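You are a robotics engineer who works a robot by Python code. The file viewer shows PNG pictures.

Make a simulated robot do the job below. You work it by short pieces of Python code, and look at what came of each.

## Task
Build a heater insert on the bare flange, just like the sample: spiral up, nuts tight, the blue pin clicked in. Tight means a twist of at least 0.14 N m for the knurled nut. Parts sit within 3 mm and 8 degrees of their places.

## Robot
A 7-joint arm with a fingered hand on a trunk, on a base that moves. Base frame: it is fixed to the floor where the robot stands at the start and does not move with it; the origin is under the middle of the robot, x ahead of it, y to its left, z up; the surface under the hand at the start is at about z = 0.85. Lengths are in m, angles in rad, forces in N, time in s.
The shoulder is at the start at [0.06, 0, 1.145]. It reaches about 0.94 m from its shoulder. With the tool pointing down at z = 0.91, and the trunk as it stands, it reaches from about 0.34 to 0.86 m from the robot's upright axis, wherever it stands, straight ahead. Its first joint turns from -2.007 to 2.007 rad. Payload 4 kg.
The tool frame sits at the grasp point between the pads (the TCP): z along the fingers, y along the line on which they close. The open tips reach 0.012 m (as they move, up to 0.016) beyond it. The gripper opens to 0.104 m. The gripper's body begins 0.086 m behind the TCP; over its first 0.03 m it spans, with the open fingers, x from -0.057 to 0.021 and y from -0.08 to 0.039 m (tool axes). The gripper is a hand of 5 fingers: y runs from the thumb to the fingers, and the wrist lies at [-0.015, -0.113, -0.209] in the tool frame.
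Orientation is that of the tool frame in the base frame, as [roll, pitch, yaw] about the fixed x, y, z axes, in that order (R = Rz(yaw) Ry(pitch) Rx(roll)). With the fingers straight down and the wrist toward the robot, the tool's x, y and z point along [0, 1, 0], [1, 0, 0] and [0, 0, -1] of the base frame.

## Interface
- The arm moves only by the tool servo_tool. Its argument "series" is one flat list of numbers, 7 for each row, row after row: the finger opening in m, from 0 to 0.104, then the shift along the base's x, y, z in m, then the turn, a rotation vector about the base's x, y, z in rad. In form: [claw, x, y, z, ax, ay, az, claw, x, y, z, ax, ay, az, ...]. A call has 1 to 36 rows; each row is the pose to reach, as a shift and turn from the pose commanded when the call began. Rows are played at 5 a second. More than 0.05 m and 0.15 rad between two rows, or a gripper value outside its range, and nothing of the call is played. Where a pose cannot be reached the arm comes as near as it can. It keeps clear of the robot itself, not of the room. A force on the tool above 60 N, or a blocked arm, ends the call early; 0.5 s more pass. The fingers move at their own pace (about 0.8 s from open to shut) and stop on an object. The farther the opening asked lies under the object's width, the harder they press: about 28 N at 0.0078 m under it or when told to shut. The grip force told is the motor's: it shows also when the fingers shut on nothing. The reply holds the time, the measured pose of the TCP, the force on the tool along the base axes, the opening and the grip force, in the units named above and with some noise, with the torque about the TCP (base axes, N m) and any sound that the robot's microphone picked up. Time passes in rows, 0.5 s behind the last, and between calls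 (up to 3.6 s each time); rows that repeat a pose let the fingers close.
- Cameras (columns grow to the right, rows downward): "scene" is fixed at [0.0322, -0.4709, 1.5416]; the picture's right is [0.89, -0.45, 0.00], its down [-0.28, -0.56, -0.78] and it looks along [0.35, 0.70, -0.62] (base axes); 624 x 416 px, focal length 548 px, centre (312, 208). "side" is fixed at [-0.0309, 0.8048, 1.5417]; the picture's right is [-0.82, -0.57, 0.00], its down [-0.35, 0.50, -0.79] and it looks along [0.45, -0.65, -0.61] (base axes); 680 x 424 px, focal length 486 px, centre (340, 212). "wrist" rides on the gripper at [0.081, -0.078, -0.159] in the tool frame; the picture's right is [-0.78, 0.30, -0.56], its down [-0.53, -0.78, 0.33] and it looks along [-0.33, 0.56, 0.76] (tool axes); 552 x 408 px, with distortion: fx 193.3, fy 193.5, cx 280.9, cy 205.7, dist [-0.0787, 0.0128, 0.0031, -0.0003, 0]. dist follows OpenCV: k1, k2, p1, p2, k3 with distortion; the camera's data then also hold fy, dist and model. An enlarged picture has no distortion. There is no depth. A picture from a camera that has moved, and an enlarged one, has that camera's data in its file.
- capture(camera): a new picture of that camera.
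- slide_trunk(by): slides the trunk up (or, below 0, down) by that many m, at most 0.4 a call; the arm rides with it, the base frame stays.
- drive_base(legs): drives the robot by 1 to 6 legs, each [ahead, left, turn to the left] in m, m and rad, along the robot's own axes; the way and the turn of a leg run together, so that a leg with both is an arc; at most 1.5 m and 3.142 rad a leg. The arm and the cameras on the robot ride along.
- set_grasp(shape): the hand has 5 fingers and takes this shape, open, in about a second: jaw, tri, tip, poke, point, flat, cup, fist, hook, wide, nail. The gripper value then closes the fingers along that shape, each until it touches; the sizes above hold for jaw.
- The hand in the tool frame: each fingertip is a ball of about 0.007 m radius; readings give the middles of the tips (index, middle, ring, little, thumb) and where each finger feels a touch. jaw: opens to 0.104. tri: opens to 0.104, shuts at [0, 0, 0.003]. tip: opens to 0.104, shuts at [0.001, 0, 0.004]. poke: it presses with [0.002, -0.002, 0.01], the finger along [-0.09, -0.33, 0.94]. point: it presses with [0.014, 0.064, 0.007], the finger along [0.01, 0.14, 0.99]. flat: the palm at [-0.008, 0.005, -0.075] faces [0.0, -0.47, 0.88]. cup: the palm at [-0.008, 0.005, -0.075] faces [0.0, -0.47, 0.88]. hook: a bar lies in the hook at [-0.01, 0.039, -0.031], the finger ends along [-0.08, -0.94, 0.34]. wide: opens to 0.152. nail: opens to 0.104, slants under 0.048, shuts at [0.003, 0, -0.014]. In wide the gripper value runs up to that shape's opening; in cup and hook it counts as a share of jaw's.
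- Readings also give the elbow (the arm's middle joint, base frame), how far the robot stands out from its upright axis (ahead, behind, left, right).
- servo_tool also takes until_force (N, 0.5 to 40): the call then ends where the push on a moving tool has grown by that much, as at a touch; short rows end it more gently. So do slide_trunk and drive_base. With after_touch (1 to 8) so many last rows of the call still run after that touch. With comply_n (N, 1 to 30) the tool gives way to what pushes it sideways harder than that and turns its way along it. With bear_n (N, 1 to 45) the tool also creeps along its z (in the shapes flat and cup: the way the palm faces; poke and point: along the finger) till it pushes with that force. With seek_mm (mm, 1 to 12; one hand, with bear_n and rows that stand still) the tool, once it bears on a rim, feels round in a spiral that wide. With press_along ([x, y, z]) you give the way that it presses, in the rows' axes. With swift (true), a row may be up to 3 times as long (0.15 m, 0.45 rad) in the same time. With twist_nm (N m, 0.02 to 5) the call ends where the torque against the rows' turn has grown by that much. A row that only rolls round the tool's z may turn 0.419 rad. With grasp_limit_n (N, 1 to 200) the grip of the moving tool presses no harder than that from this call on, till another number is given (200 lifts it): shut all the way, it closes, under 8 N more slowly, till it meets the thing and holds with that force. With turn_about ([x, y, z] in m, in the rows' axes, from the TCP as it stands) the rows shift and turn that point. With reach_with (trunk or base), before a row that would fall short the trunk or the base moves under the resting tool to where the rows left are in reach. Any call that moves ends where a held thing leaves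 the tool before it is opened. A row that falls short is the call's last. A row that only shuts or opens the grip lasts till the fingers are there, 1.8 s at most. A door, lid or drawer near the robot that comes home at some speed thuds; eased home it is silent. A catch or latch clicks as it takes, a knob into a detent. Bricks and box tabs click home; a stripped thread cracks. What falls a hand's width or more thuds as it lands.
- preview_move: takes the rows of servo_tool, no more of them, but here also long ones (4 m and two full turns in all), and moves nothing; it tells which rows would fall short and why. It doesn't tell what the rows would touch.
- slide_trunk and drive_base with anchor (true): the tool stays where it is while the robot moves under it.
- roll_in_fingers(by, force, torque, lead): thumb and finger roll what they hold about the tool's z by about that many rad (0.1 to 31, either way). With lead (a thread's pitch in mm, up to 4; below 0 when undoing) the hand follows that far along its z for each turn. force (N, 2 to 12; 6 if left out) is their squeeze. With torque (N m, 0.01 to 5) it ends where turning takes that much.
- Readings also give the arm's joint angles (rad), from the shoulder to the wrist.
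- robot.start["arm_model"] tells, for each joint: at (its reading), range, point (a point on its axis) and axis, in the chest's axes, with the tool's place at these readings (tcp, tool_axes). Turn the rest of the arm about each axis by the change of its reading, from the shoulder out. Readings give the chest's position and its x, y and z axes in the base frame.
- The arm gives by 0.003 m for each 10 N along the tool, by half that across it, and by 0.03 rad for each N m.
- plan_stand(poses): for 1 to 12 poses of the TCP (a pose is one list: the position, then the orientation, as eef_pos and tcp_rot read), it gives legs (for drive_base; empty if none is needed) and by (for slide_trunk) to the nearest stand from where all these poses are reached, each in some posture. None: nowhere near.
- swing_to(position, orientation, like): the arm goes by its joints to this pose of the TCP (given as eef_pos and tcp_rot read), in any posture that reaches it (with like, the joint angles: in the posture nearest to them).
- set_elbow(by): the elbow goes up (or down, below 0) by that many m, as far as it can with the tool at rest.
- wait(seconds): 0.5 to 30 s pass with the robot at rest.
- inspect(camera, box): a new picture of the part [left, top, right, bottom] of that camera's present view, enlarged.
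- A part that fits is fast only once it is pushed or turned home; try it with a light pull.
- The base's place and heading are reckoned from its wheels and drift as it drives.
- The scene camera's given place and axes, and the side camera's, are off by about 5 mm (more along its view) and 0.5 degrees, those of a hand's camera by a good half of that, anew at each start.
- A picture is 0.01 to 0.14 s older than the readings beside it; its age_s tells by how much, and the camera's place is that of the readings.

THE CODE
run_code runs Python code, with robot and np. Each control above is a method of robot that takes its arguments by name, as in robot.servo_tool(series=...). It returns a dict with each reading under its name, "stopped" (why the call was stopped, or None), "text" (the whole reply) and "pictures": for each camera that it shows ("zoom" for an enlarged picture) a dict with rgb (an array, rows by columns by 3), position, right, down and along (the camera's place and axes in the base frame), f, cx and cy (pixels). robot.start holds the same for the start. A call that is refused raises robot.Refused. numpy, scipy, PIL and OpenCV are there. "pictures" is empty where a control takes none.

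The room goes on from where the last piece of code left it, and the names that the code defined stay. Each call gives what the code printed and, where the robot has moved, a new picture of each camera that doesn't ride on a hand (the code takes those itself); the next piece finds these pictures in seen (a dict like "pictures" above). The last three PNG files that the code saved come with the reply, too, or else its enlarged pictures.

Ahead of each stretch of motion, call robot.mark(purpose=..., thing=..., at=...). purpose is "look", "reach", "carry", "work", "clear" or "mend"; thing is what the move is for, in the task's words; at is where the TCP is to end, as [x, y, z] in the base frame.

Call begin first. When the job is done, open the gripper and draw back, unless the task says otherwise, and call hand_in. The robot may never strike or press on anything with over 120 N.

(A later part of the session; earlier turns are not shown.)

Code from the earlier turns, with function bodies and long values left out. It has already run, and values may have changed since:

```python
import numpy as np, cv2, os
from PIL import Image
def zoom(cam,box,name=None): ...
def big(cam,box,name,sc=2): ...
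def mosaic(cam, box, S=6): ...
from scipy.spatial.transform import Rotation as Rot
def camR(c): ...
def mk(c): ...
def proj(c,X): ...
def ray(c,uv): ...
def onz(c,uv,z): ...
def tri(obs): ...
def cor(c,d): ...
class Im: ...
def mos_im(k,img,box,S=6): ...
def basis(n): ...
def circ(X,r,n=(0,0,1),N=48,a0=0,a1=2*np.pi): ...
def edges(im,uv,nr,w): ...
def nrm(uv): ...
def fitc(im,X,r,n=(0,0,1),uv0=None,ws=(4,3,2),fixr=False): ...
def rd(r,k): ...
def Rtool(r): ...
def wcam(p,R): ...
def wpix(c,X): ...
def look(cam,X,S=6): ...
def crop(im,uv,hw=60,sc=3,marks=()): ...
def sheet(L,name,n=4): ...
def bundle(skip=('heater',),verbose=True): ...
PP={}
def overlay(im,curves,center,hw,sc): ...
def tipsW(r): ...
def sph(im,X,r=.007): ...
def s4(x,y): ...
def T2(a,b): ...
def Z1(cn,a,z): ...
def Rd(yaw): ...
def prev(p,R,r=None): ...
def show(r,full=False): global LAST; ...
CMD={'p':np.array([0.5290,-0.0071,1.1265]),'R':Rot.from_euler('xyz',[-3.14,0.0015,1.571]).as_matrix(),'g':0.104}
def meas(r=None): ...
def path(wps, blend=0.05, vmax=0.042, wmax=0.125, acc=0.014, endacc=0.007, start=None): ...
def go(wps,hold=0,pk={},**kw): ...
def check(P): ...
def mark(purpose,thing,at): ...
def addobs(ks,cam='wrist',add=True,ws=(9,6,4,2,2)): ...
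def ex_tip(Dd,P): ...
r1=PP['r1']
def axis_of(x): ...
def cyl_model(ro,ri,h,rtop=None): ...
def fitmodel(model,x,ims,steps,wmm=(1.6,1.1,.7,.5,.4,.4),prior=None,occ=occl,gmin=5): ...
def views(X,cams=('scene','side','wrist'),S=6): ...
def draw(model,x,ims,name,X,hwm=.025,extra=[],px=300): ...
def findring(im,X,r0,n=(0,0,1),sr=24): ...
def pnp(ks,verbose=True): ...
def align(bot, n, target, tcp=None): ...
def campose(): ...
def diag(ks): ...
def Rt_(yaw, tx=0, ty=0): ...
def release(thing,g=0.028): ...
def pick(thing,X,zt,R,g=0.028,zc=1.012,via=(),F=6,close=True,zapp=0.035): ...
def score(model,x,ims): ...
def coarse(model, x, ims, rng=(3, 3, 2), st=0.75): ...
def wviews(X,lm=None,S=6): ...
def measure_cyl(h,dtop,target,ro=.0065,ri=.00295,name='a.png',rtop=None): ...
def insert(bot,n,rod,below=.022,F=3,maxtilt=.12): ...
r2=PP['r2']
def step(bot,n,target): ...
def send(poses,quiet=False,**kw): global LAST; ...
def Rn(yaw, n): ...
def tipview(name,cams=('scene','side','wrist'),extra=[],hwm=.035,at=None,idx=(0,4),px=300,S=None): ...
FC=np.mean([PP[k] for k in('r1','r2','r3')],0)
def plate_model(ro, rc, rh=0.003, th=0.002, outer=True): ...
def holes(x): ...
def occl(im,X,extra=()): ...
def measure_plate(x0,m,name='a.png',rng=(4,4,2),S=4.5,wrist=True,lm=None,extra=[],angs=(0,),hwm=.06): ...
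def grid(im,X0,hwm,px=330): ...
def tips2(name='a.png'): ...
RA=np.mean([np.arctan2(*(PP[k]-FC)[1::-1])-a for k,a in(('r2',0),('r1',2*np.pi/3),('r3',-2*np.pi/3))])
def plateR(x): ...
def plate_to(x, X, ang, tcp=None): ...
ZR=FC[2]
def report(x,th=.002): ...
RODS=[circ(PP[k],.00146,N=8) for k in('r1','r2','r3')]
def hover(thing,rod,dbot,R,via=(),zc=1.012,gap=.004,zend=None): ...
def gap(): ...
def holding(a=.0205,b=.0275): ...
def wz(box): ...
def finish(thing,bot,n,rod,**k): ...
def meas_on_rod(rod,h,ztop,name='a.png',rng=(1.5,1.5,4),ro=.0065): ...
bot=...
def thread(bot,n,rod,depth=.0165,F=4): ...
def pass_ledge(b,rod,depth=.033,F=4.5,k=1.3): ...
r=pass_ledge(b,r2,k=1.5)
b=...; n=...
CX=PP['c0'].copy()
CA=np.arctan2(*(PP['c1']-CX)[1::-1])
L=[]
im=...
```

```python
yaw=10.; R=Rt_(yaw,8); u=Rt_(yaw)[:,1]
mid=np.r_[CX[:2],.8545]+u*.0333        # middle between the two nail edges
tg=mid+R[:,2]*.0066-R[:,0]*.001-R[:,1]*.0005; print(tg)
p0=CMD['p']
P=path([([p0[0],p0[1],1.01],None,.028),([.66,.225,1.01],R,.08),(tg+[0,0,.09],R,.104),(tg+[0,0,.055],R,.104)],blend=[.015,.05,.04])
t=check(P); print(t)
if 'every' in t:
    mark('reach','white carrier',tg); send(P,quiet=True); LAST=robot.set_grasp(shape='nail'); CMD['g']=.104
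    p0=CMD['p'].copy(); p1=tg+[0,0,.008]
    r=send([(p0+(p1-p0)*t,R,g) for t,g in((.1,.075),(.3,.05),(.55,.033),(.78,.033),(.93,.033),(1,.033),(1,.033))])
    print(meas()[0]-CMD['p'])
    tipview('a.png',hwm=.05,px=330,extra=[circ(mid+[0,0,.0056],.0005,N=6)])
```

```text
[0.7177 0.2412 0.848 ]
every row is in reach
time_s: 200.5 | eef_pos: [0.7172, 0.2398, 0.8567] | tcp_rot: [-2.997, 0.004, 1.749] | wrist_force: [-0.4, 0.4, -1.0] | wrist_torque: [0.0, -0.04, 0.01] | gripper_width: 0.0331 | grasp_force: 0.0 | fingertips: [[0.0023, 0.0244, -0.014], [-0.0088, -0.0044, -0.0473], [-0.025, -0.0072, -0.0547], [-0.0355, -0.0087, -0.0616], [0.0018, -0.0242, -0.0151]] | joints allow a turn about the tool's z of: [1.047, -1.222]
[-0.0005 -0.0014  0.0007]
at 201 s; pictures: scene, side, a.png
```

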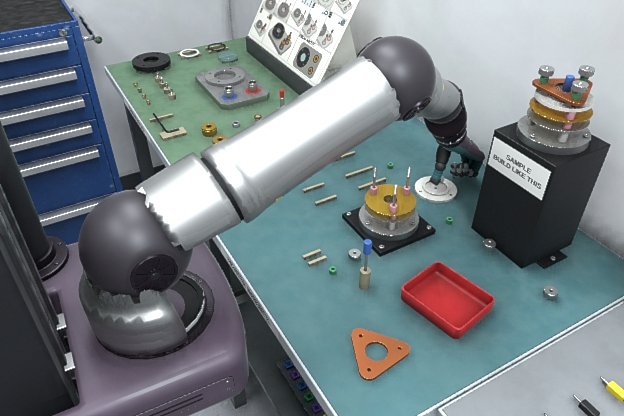

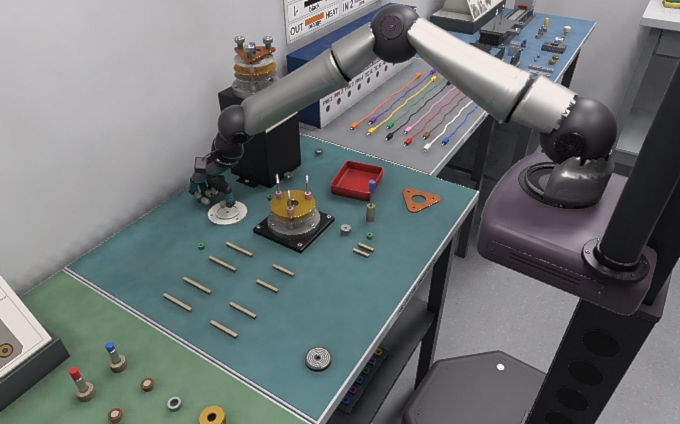

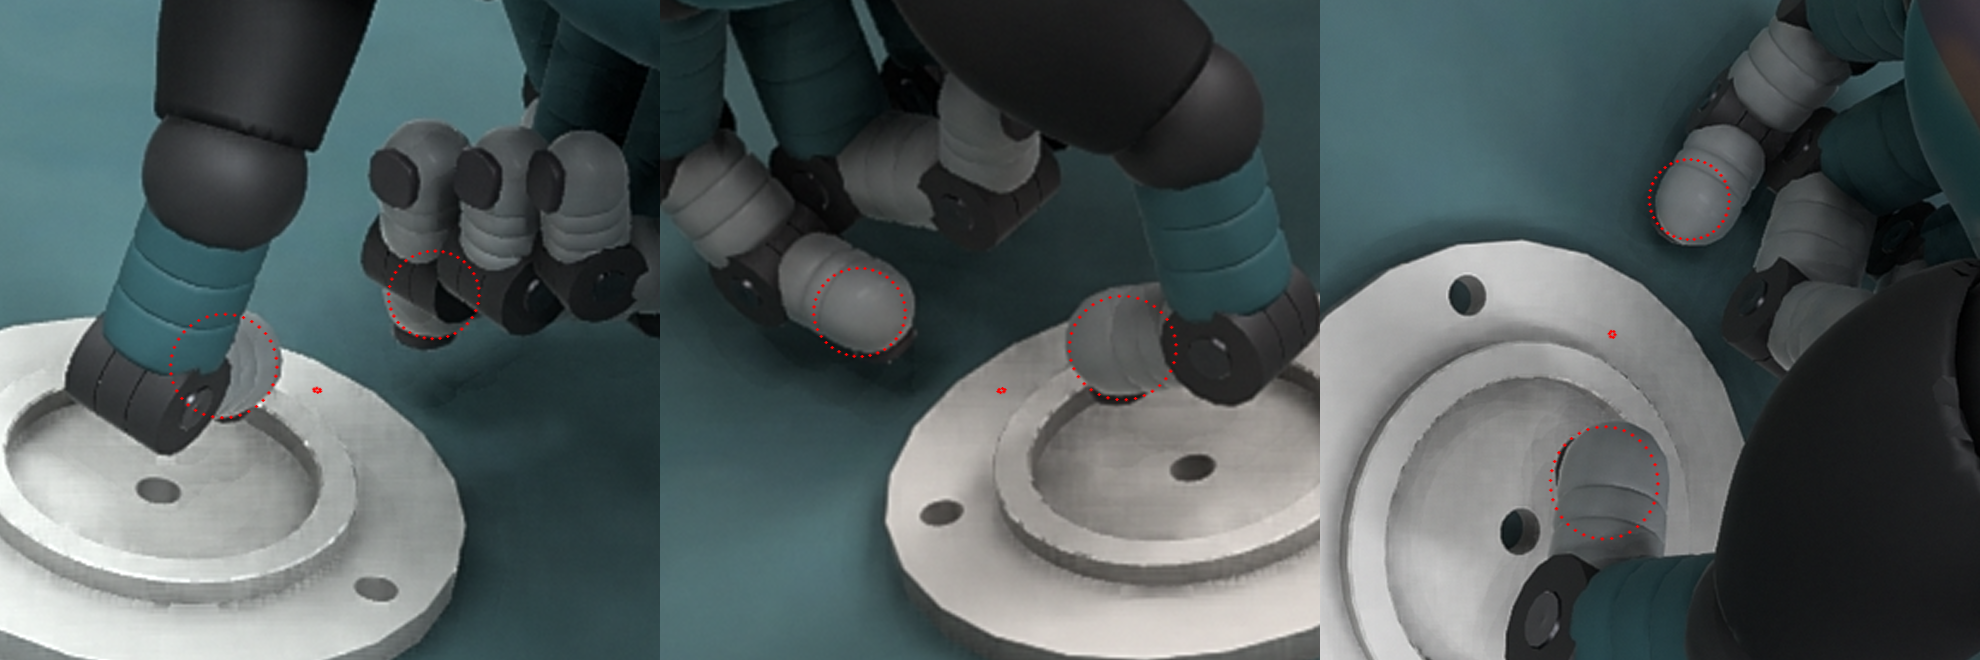

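```python
p0=CMD['p']+R[:,0]*.0005
r=send([(p0-[0,0,dz],R,.033) for dz in (.003,.006,.008,.010,.012,.014)],until_force=3.5,grasp_limit_n=14)
p0=CMD['p'].copy()
r=send([(p0,R,0)]*3,grasp_limit_n=14,bear_n=4)
def carrier_model():
    def f(x,im):
        X=x[:3]; n=axis_of(x); a,b,_=basis(n); Pn=[];Tn=[]
        cs=[(X,.0032,24),(X+n*.004,.0226,40),(X,.0438,40)]+[(X+.036*(np.cos(x[5]+k*2*np.pi/3)*a+np.sin(x[5]+k*2*np.pi/3)*b),.003,24) for k in range(3)]
        for c,r_,N in cs:
            t=np.linspace(0,2*np.pi,N,endpoint=False); Pn.append(c+r_*(np.outer(np.cos(t),a)+np.outer(np.sin(t),b))); Tn.append(-np.outer(np.sin(t),a)+np.outer(np.cos(t),b))
        return np.vstack(Pn),np.vstack(Tn)
    return f
mC=carrier_model()
xc=measure_plate(np.r_[CX,0,0,CA],mC,name='b.png',wrist=False,rng=(3,3,2))
tips2()
```

```text
time_s: 202.5 | eef_pos: [0.7175, 0.241, 0.8456] | tcp_rot: [-3.002, 0.004, 1.746] | wrist_force: [-0.1, 0.0, 2.2] | wrist_torque: [0.01, -0.07, -0.03] | gripper_width: 0.0324 | grasp_force: 0.1 | fingertips: [[0.002, 0.0229, -0.0138], [-0.0088, -0.0044, -0.0473], [-0.025, -0.0071, -0.056], [-0.0369, -0.0081, -0.0624], [0.0018, -0.0242, -0.0151]] | touch: [[0.006, 0.0284, -0.0072], -, -, -, -] | joints allow a turn about the tool's z of: [1.047, -1.222] | stopped in row 6: the force on the tool changed by as much as was asked; the commanded pose now lies on the row's line, as far along as the tool got
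time_s: 204.5 | eef_pos: [0.7184, 0.2409, 0.8473] | tcp_rot: [-3.0, 0.004, 1.747] | wrist_force: [0.0, -1.2, 5.4] | mean force: [0.66, -0.75, 3.81] | wrist_torque: [0.02, -0.02, 0.0] | gripper_width: 0.017 | grasp_force: 13.2 | fingertips: [[0.0033, 0.0157, -0.0131], [-0.0095, -0.0024, -0.0555], [-0.0248, -0.0057, -0.0625], [-0.0355, -0.0074, -0.068], [0.0025, -0.016, -0.0146]] | touch: [[-0.0004, 0.011, -0.0069], -, -, -, [0.0008, -0.0105, -0.0081]] | joints allow a turn about the tool's z of: [1.047, -1.222]
plate [0.6854 0.2365 0.8565] tilt [0.07 0.11] hole at 51.74 {'med': 0.093, 'n': 266, 'sd': array([0.04, 0.04, 0.04, 1.25, 1.47, 1.58])}
at 204 s; pictures: scene, side, b.png, a.png
```

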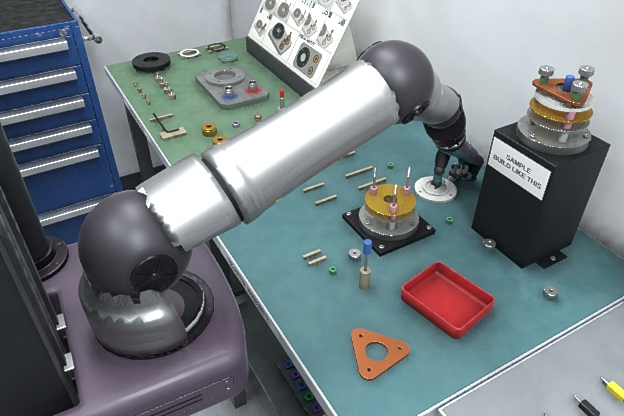

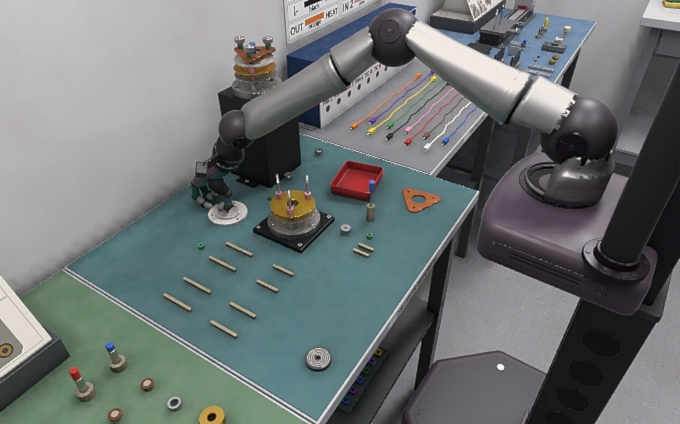

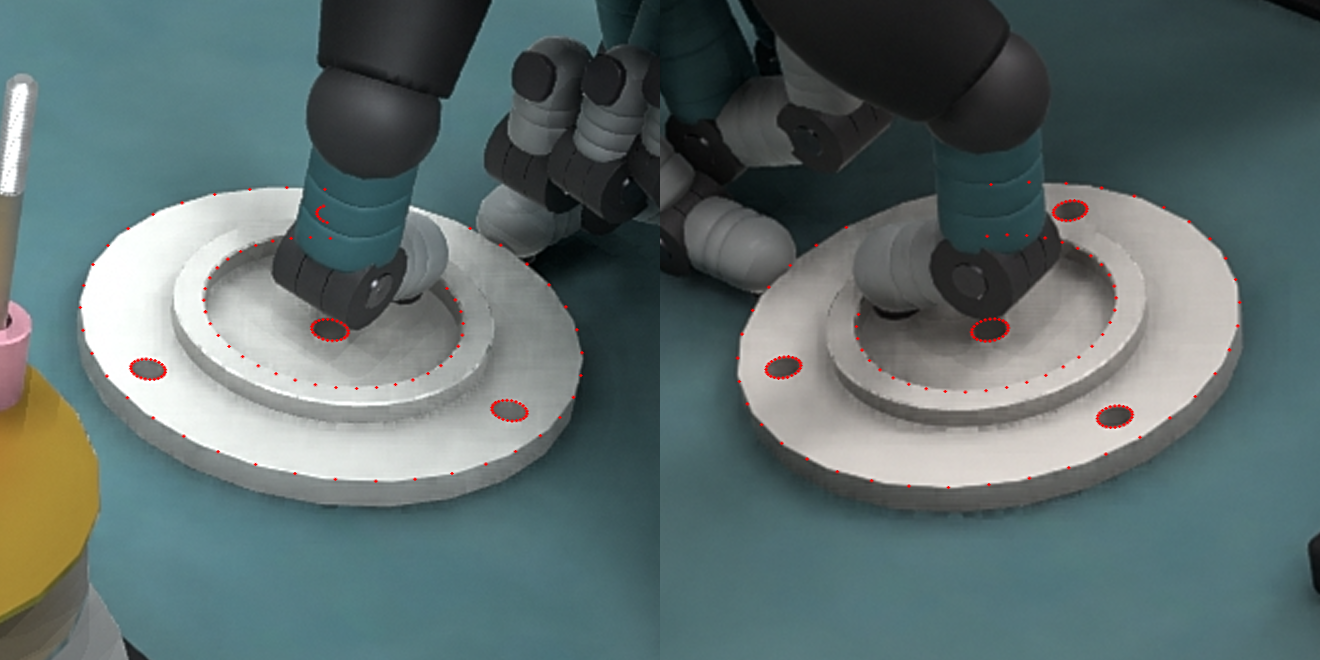

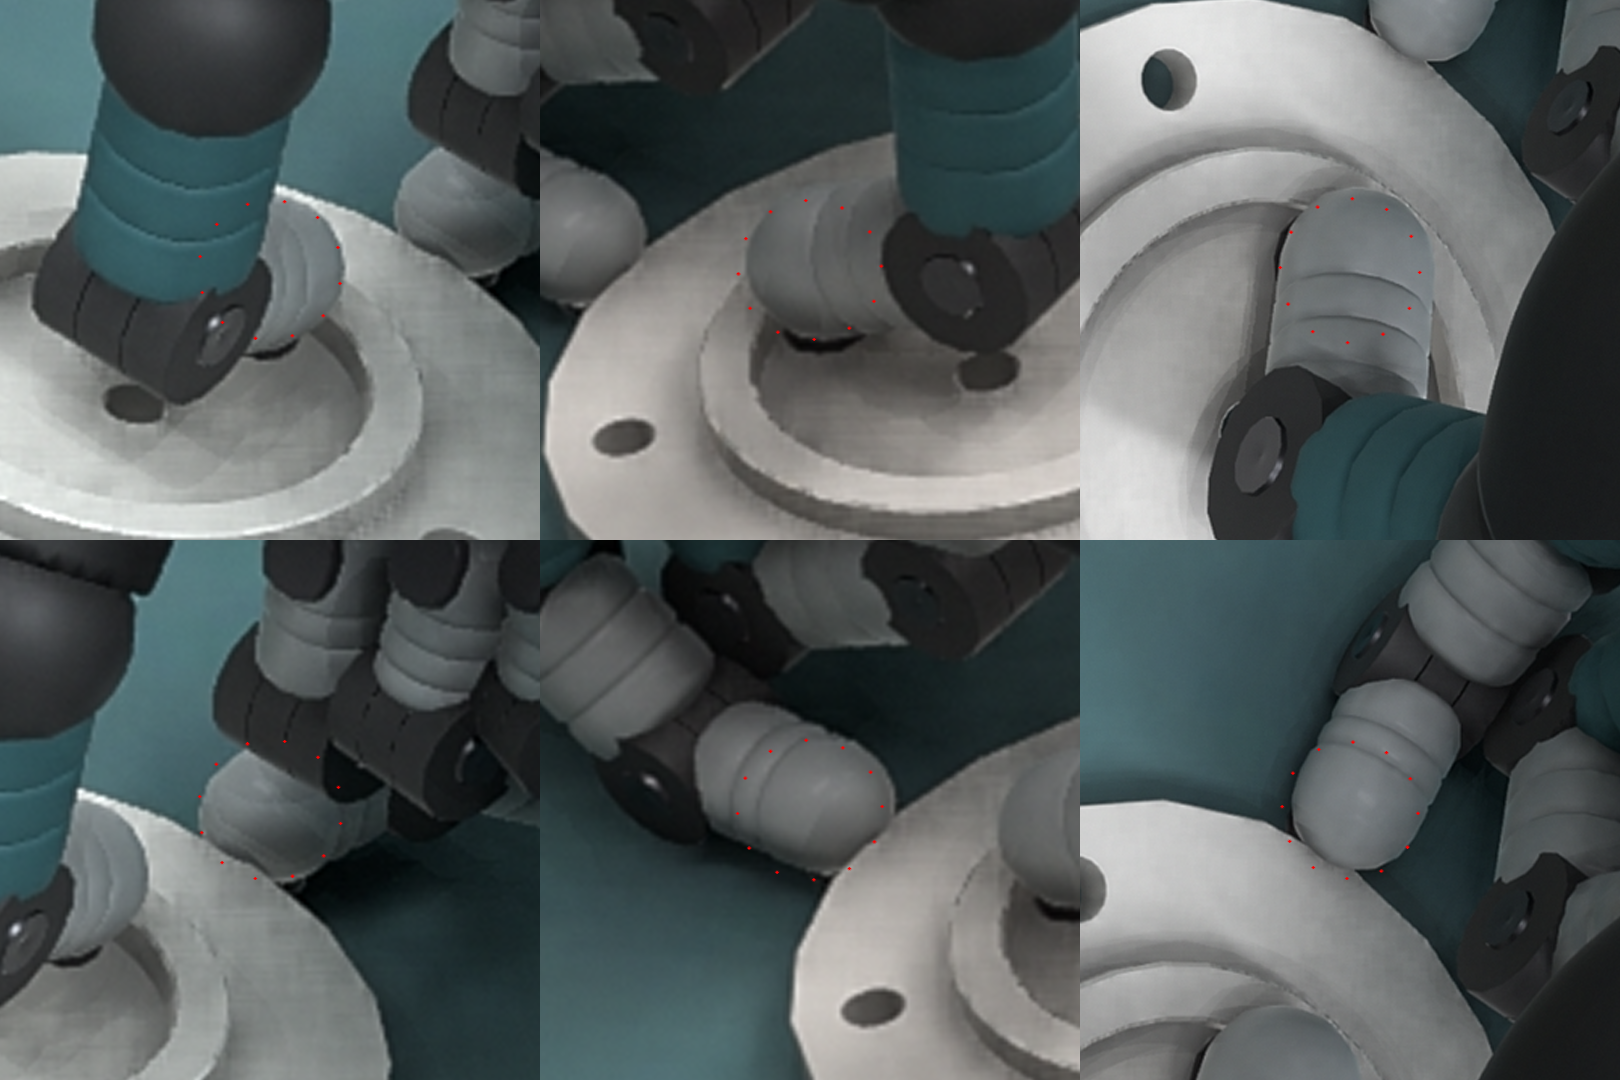

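```python
mark('carry','white carrier',[FC[0],FC[1],0.93])
p1=CMD['p'].copy(); pg,Rg=meas()
r=send([(p1+[0,0,dz],R,0) for dz in(.001,.002,.0035,.005,.007,.01,.013,.015)])
x0=xc.copy(); x0[:3]+=meas()[0]-pg
xc2=measure_plate(x0,mC,name='b.png',wrist=False,rng=(3,3,8))
```

```text
time_s: 206.5 | eef_pos: [0.7169, 0.2409, 0.859] | tcp_rot: [-3.0, 0.004, 1.747] | wrist_force: [-0.7, -0.6, -1.8] | wrist_torque: [-0.04, -0.05, -0.04] | gripper_width: 0.0148 | grasp_force: 14.0 | fingertips: [[0.0029, 0.0143, -0.0136], [-0.0102, -0.0032, -0.0578], [-0.0242, -0.0058, -0.0646], [-0.0371, -0.0061, -0.0699], [0.0029, -0.0172, -0.0143]] | touch: [[0.0006, 0.0099, -0.0074], -, -, -, [0.0011, -0.0127, -0.0083]] | joints allow a turn about the tool's z of: [1.047, -1.222]
plate [0.6839 0.2371 0.8657] tilt [-3.2   0.79] hole at 51.65 {'med': 0.083, 'n': 287, 'sd': array([0.04, 0.03, 0.04, 1.28, 1.44, 1.55])}
at 207 s; pictures: scene, side, b.png
```

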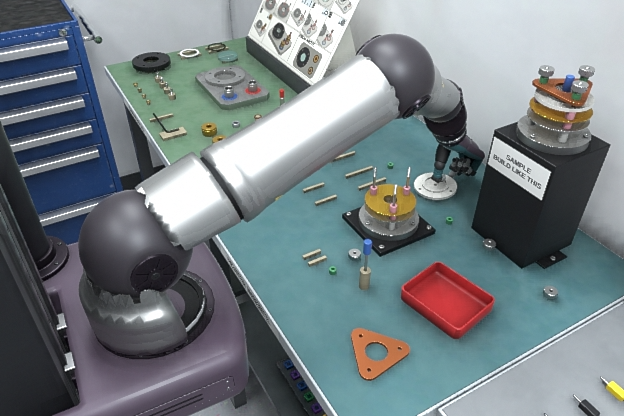

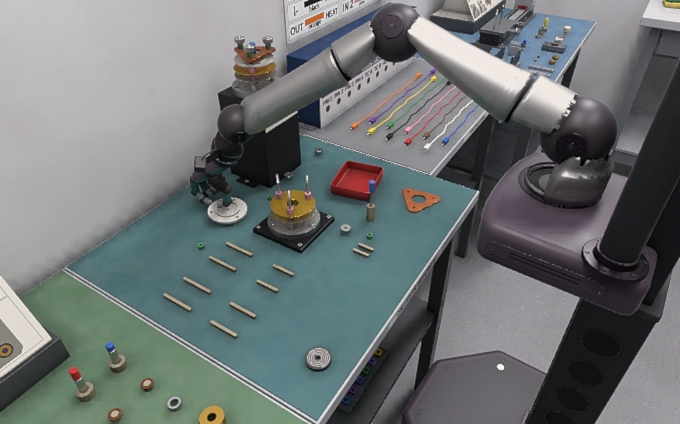

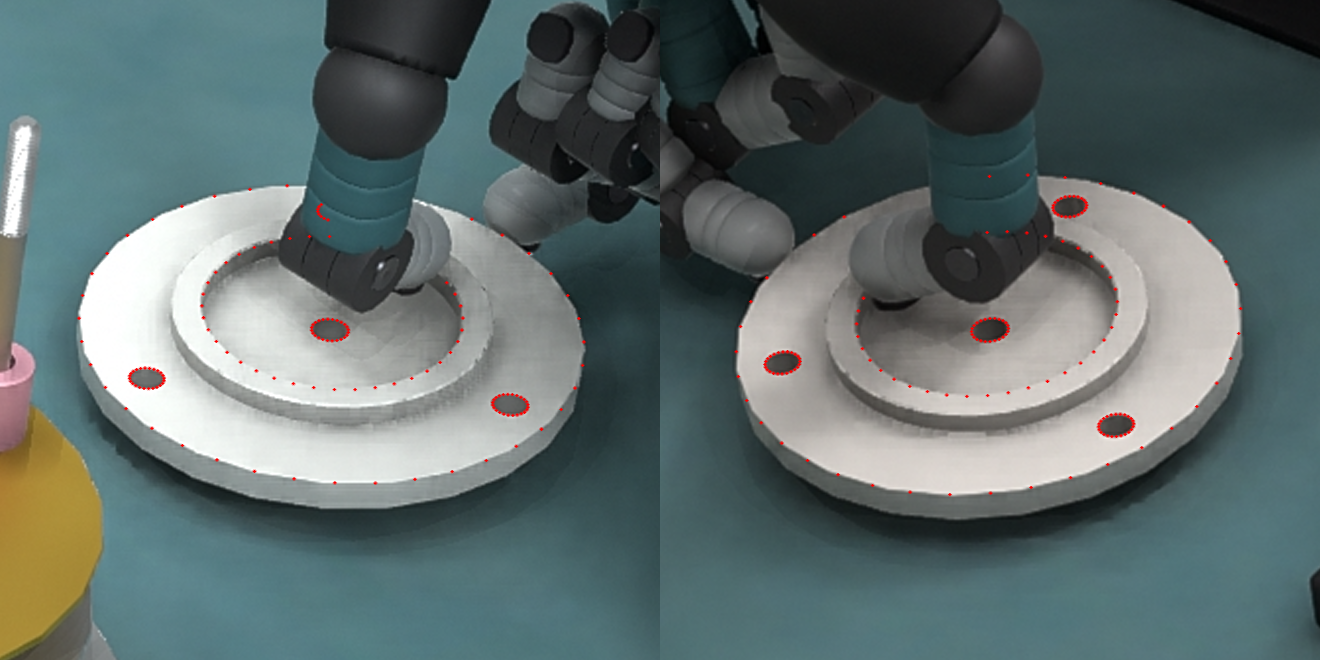

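```python
BOX=[225,215,335,296]
wa=wz(BOX); p1=CMD['p'].copy(); pg,Rg=meas()
r=send([(p1+[0,0,dz],R,0) for dz in(.002,.006,.011,.015,.017)])
wb=wz(BOX)
x0=xc2.copy(); x0[:3]+=meas()[0]-pg
xc3=measure_plate(x0,mC,name='b.png',wrist=False,rng=(3,3,5))
Image.fromarray(np.hstack([wa,wb,cv2.absdiff(wa,wb)*3])).save('a.png')
```

```text
time_s: 207.9 | eef_pos: [0.7177, 0.2409, 0.8771] | tcp_rot: [-3.0, 0.004, 1.747] | wrist_force: [-0.3, 0.0, -1.4] | wrist_torque: [-0.02, -0.04, 0.01] | gripper_width: 0.0148 | grasp_force: 14.4 | fingertips: [[0.0029, 0.0143, -0.0136], [-0.0092, -0.0021, -0.0585], [-0.0242, -0.0058, -0.0646], [-0.0371, -0.0061, -0.0699], [0.0029, -0.0172, -0.0143]] | touch: [[-0.0001, 0.0101, -0.0068], -, -, -, [0.0013, -0.012, -0.0082]] | joints allow a turn about the tool's z of: [1.047, -1.222]
plate [0.6848 0.2365 0.8832] tilt [-3.31  0.85] hole at 51.77 {'med': 0.078, 'n': 281, 'sd': array([0.04, 0.03, 0.04, 1.26, 1.44, 1.58])}
at 208 s; pictures: scene, side, b.png, a.png
```

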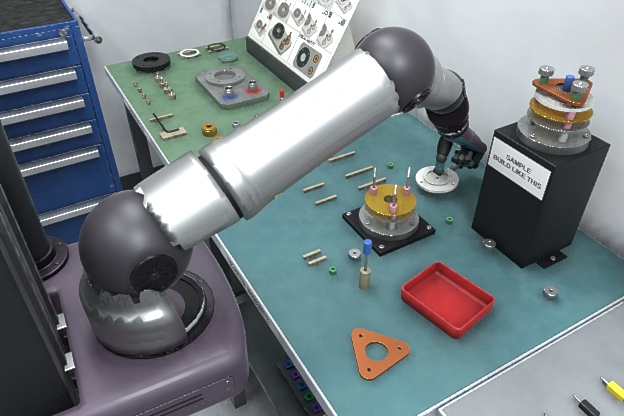

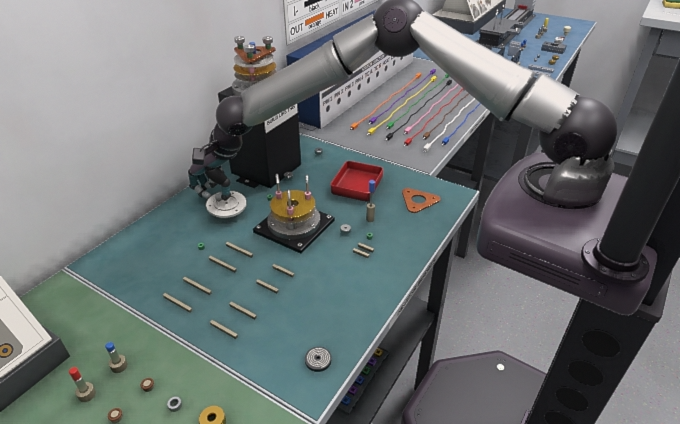

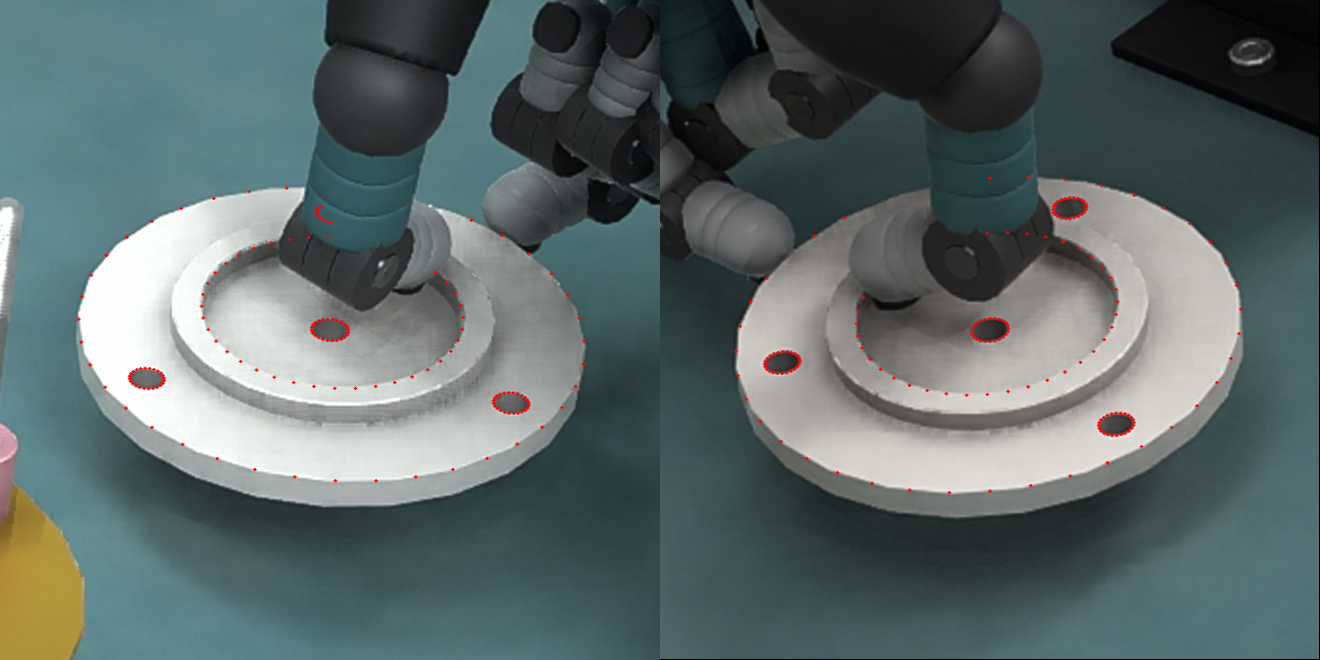

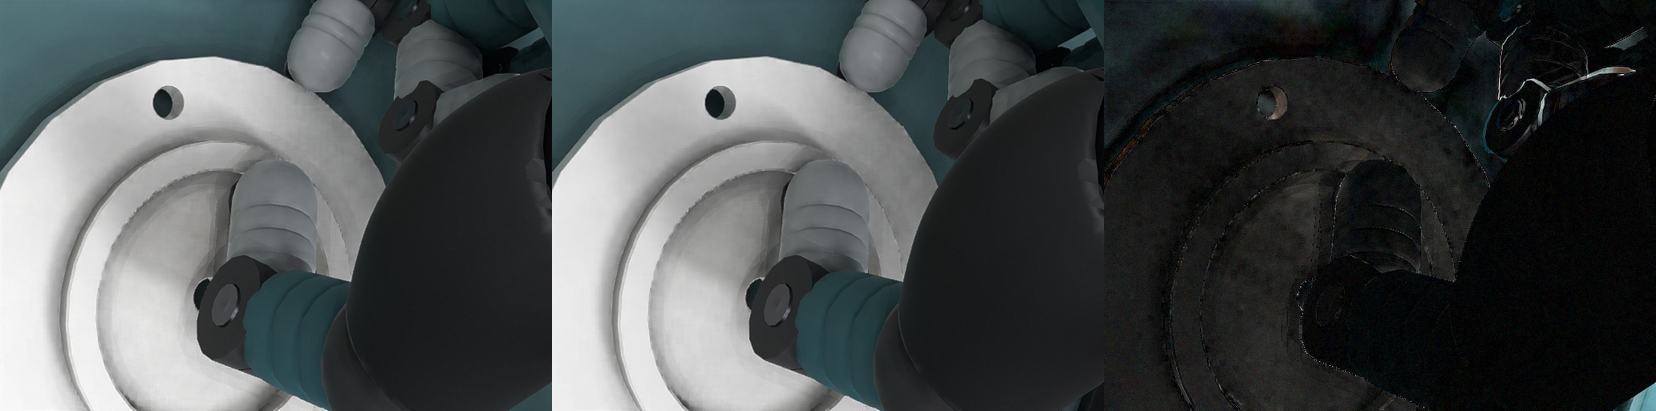

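```python
pa,Ra=plate_to(xc3,np.r_[FC[:2],ZR+.006+.007],RA); print(pa,Rot.from_matrix(Ra).as_euler('xyz'))
def Rmix(Ra,Rb,t): return Rot.from_rotvec(t*Rot.from_matrix(Rb@Ra.T).as_rotvec()).as_matrix()@Ra
P=path([([0.70,0.238,1.004],Rmix(CMD['R'],Ra,.35),0),(np.r_[pa[:2],1.004],Ra,0),(pa,Ra,0)],blend=[.045,.014],vmax=.026,acc=.005,endacc=.004)
t=check(P); print(len(P),t)
r=send(P+[P[-1]])
LM=['gB','nA','gC','gA','o1','o2','nC','o3','nB']
xc5=measure_plate(np.r_[FC[:2],ZR+.013,0,0,RA],mC,extra=RODS); report(xc5,.006)
```

```text
[0.5573 0.1645 0.9827] [-2.9477 -0.0245  0.888 ]
17 every row is in reach
time_s: 211.7 | eef_pos: [0.5552, 0.164, 0.981] | tcp_rot: [-2.948, -0.02, 0.896] | wrist_force: [0.2, -0.9, -0.1] | wrist_torque: [-0.06, -0.02, 0.01] | gripper_width: 0.0149 | grasp_force: 14.0 | fingertips: [[0.0029, 0.0143, -0.0136], [-0.0092, -0.0021, -0.0585], [-0.0242, -0.0058, -0.0646], [-0.0371, -0.0061, -0.0699], [0.0017, -0.017, -0.0152]] | touch: [[-0.0002, 0.011, -0.0065], -, -, -, [0.0024, -0.0119, -0.0082]] | joints allow a turn about the tool's z of: [2.094, -4.014]
plate [0.5325 0.1847 0.991 ] tilt [ 0.56 -1.42] hole at 4.75 {'med': 0.181, 'n': 295, 'sd': array([0.04, 0.03, 0.04, 1.52, 1.57, 1.49])}
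  hole underside - rod tip [-0.17  0.81  8.11]
  hole underside - rod tip [-1.18 -1.18  9.32]
  hole underside - rod tip [ 1.05 -1.01  7.71]
at 212 s; pictures: scene, side, a.png
```

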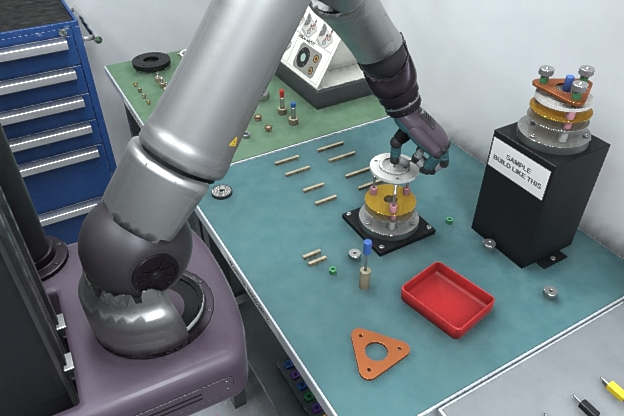

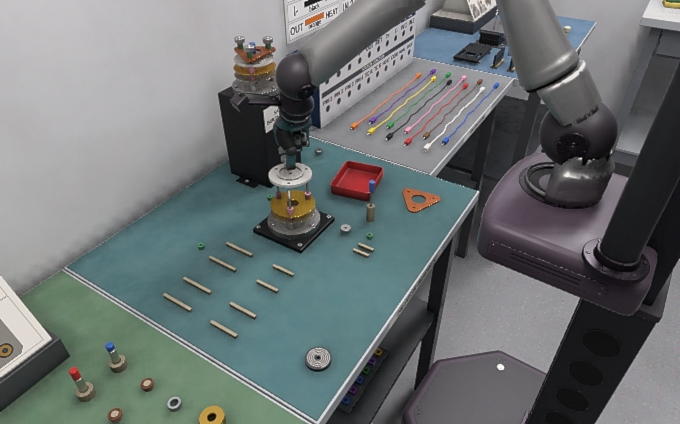

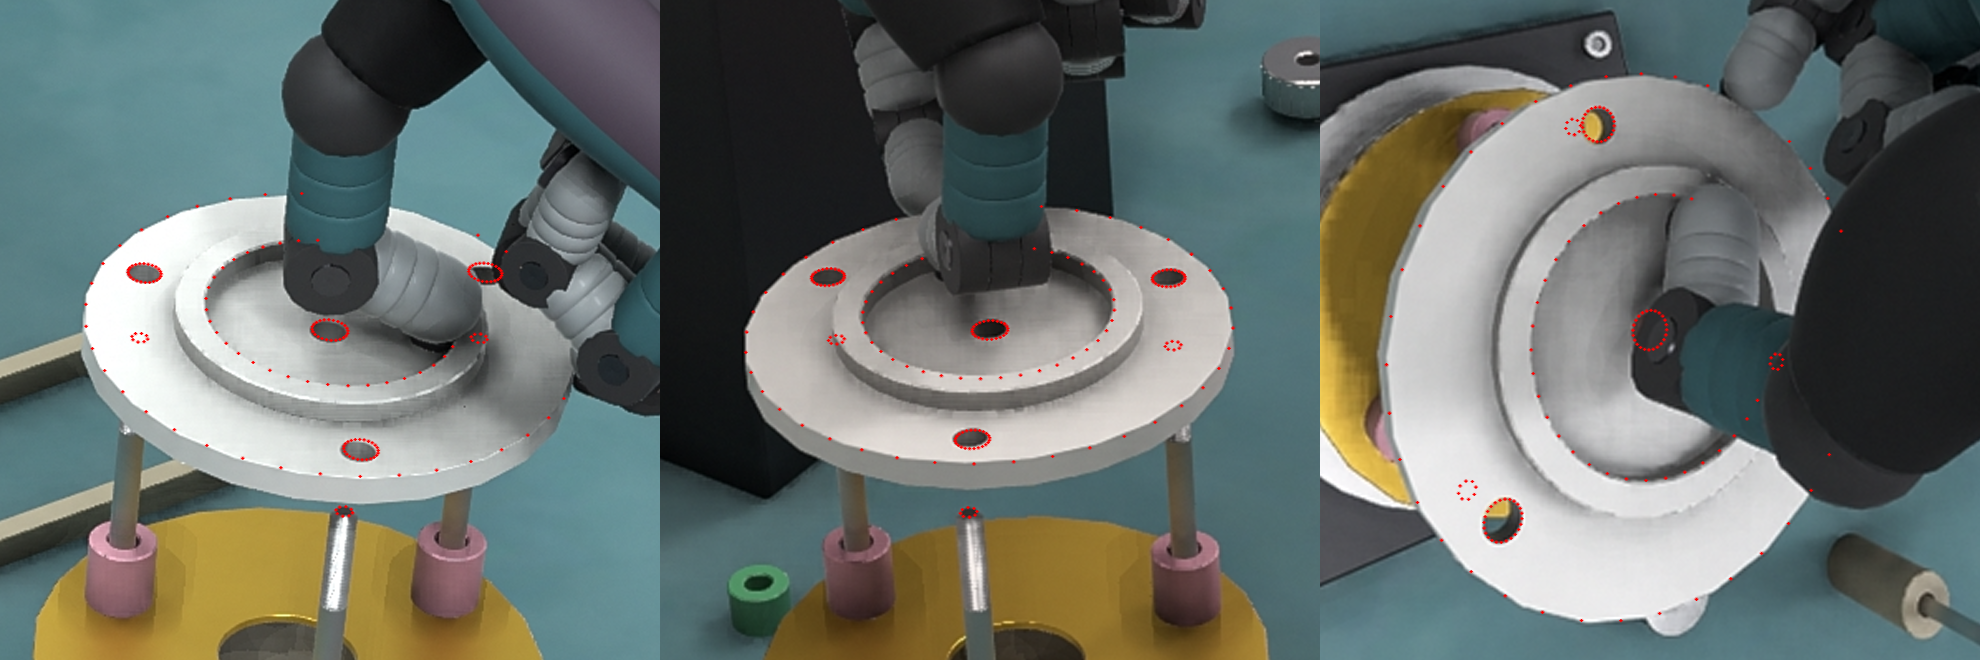

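```python
xc5=measure_plate(xc5,mC,extra=RODS,wrist=False,rng=(1,1,1)); report(xc5,.006)
pa,Ra=plate_to(xc5,np.r_[FC[:2],ZR+.006+.002],RA); p0=CMD['p'].copy()
r=send([(np.r_[pa[:2],(pa[2]+p0[2])/2],Ra,0),(pa,Ra,0)])
xc6=measure_plate(np.r_[FC[:2],ZR+.008,0,0,RA],mC,extra=RODS,rng=(2,2,2),wrist=False); report(xc6,.006)
pt,Rt=meas()
for k in('r1','r2','r3'): print(k,np.round(Rt.T@(np.r_[PP[k][:2],xc6[2]+.04]-pt)*1000,1))
```

```text
plate [0.5327 0.1845 0.9909] tilt [ 0.88 -1.48] hole at 4.41 {'med': 0.162, 'n': 218, 'sd': array([0.05, 0.04, 0.04, 1.42, 1.37, 1.78])}
  hole underside - rod tip [0.04 0.45 7.86]
  hole underside - rod tip [-0.81 -1.21  9.41]
  hole underside - rod tip [ 1.06 -1.07  7.72]
time_s: 212.6 | eef_pos: [0.5563, 0.1639, 0.9757] | tcp_rot: [-2.972, -0.014, 0.86] | wrist_force: [0.1, 0.5, -0.6] | wrist_torque: [-0.04, -0.06, -0.01] | gripper_width: 0.0149 | grasp_force: 14.4 | fingertips: [[0.0029, 0.0143, -0.0136], [-0.0092, -0.0021, -0.0585], [-0.0242, -0.0058, -0.0646], [-0.0371, -0.0061, -0.0699], [0.0017, -0.017, -0.0152]] | touch: [[0.0006, 0.0109, -0.0067], -, -, -, [0.0019, -0.0117, -0.0081]] | joints allow a turn about the tool's z of: [2.094, -4.189]
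plate [0.5325 0.1851 0.9848] tilt [-0.   -0.47] hole at 2.51 {'med': 0.08, 'n': 277, 'sd': array([0.04, 0.04, 0.03, 1.28, 1.2 , 1.4 ])}
  hole underside - rod tip [-0.02 -0.31  2.22]
  hole underside - rod tip [ 0.05 -0.1   2.45]
  hole underside - rod tip [-0.16 -0.1   1.93]
r1 [ 11.7 -73.7 -37. ]
r2 [ 26.1 -14.  -47. ]
r3 [-33.6 -31.6 -44.9]
at 213 s; pictures: scene, side, a.png
```

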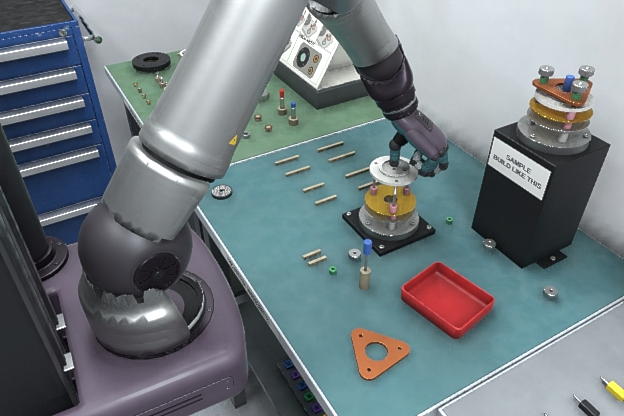

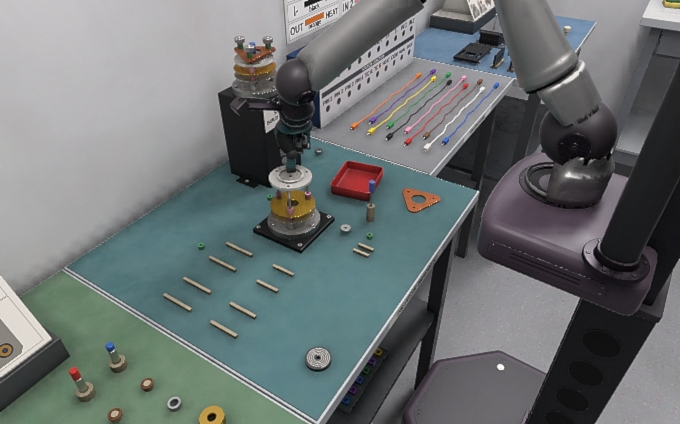

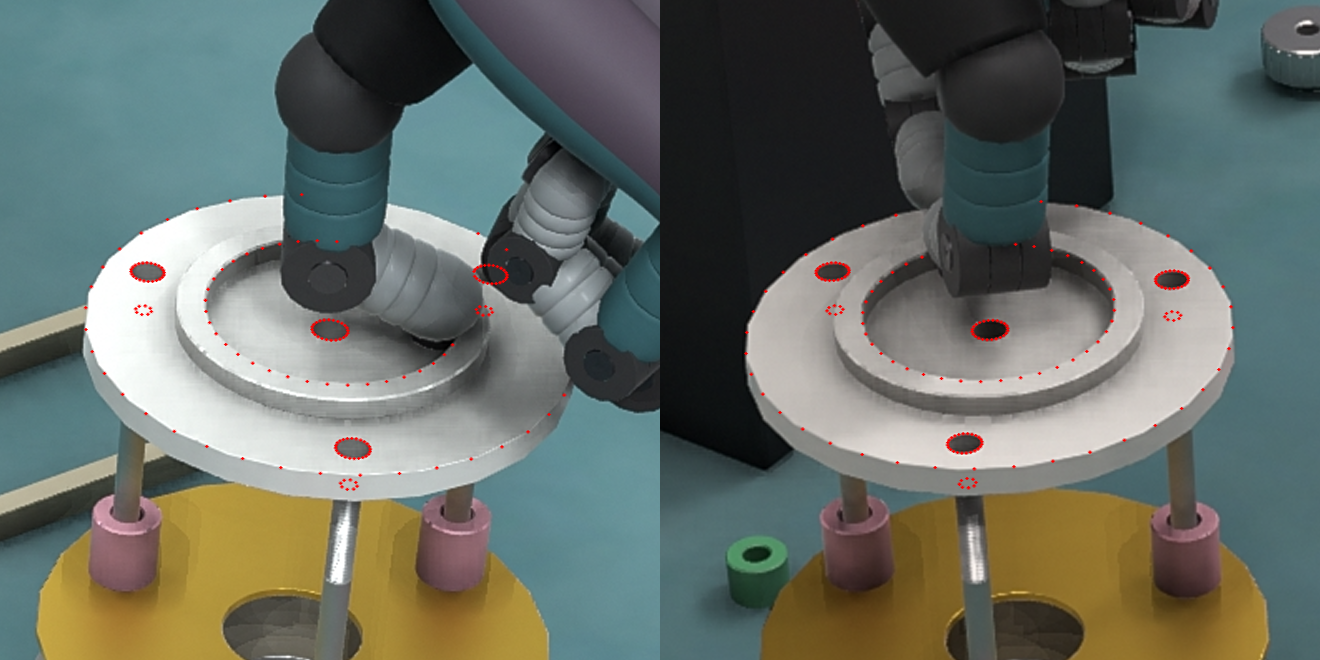

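```python
pa,Ra=plate_to(xc6,np.r_[FC[:2],xc6[2]],RA)
r=send([(pa-[0,0,dz],Ra,0) for dz in (.001,.003,.006,.010,.015,.019)],until_force=3)
z=xc6[2]-(pa[2]-CMD['p'][2])
xc7=measure_plate(np.r_[FC[:2],z,0,0,RA],mC,extra=RODS,rng=(1,1,4),wrist=False); report(xc7,.006)
```

```text
time_s: 214.3 | eef_pos: [0.5561, 0.1648, 0.9575] | tcp_rot: [-2.983, -0.005, 0.861] | wrist_force: [0.2, 0.0, -2.5] | wrist_torque: [-0.01, -0.03, -0.02] | gripper_width: 0.0153 | grasp_force: 14.1 | fingertips: [[0.0029, 0.0143, -0.0136], [-0.0092, -0.0021, -0.0585], [-0.0242, -0.0058, -0.0646], [-0.0371, -0.0061, -0.0699], [0.0017, -0.017, -0.0152]] | touch: [[0.0, 0.0108, -0.0071], -, -, -, [0.0013, -0.0109, -0.0083]] | joints allow a turn about the tool's z of: [2.094, -4.189]
plate [0.5325 0.1854 0.9661] tilt [ 0.3 -0.5] hole at 2.76 {'med': 0.119, 'n': 252, 'sd': array([0.04, 0.04, 0.04, 1.5 , 1.42, 1.62])}
  hole underside - rod tip [ -0.08   0.24 -16.63]
  hole underside - rod tip [ -0.13   0.21 -16.09]
  hole underside - rod tip [ -0.06   0.22 -16.67]
at 214 s; pictures: scene, side, a.png
```

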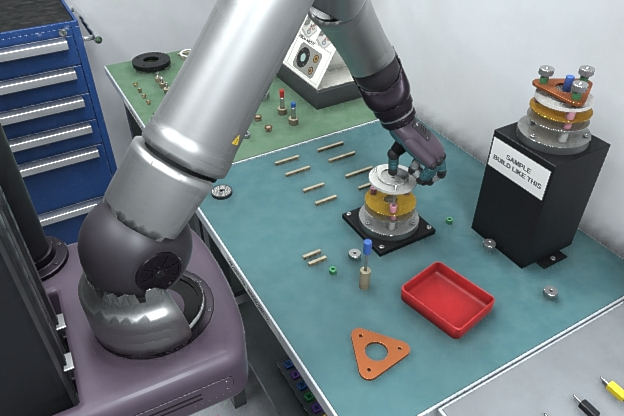

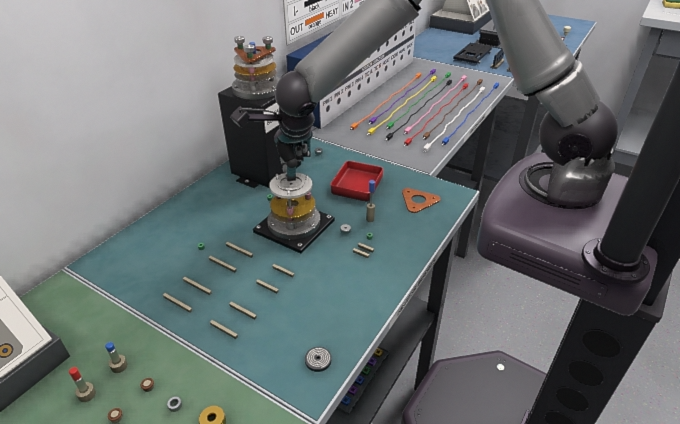

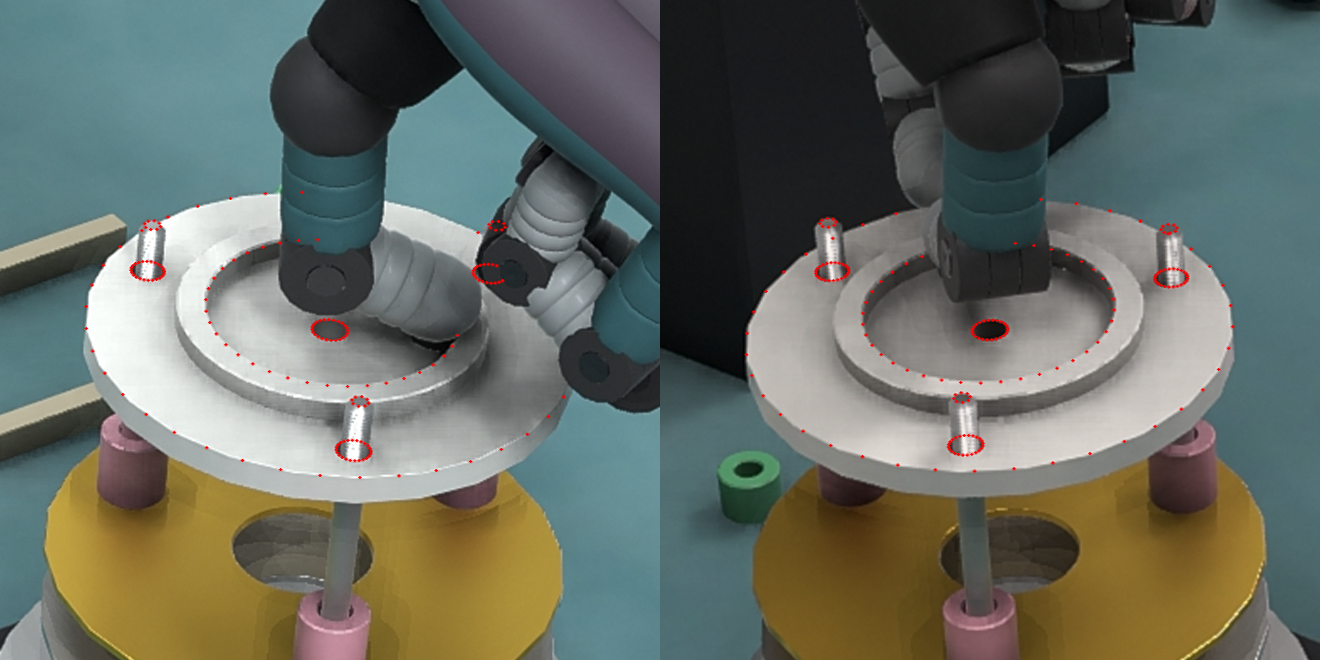

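```python
p0=CMD['p'].copy(); R=CMD['R']
r=send([(p0-[0,0,dz],R,0) for dz in (.002,.005,.009,.014,.019,.024,.0275,.029)],until_force=3)
z=xc7[2]-(p0[2]-CMD['p'][2])
xc8=measure_plate(np.r_[FC[:2],z,0,0,RA],mC,extra=RODS,rng=(1,1,4),wrist=False); report(xc8,.006)
```

```text
time_s: 215.5 | eef_pos: [0.5559, 0.1656, 0.9553] | tcp_rot: [-2.983, -0.005, 0.861] | wrist_force: [-0.6, -1.4, -2.3] | wrist_torque: [-0.06, -0.05, 0.01] | gripper_width: 0.0153 | grasp_force: 14.3 | fingertips: [[0.0029, 0.0159, -0.012], [-0.0092, -0.0021, -0.0585], [-0.0242, -0.0058, -0.0646], [-0.0371, -0.0061, -0.0699], [0.0017, -0.0159, -0.0151]] | touch: [[0.0001, 0.0107, -0.0069], -, -, -, [0.002, -0.0104, -0.0093]] | joints allow a turn about the tool's z of: [2.094, -4.189] | stopped in row 4: the force on the tool changed by as much as was asked; the commanded pose now lies on the row's line, as far along as the tool got
plate [0.5328 0.1851 0.9638] tilt [ 1.06 -3.66] hole at 3.39 {'med': 0.123, 'n': 237, 'sd': array([0.04, 0.04, 0.04, 1.53, 1.41, 1.64])}
  hole underside - rod tip [  0.08   0.67 -19.27]
  hole underside - rod tip [ -0.28  -0.1  -16.46]
  hole underside - rod tip [  0.48   0.08 -20.52]
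at 216 s; pictures: scene, side, a.png
```

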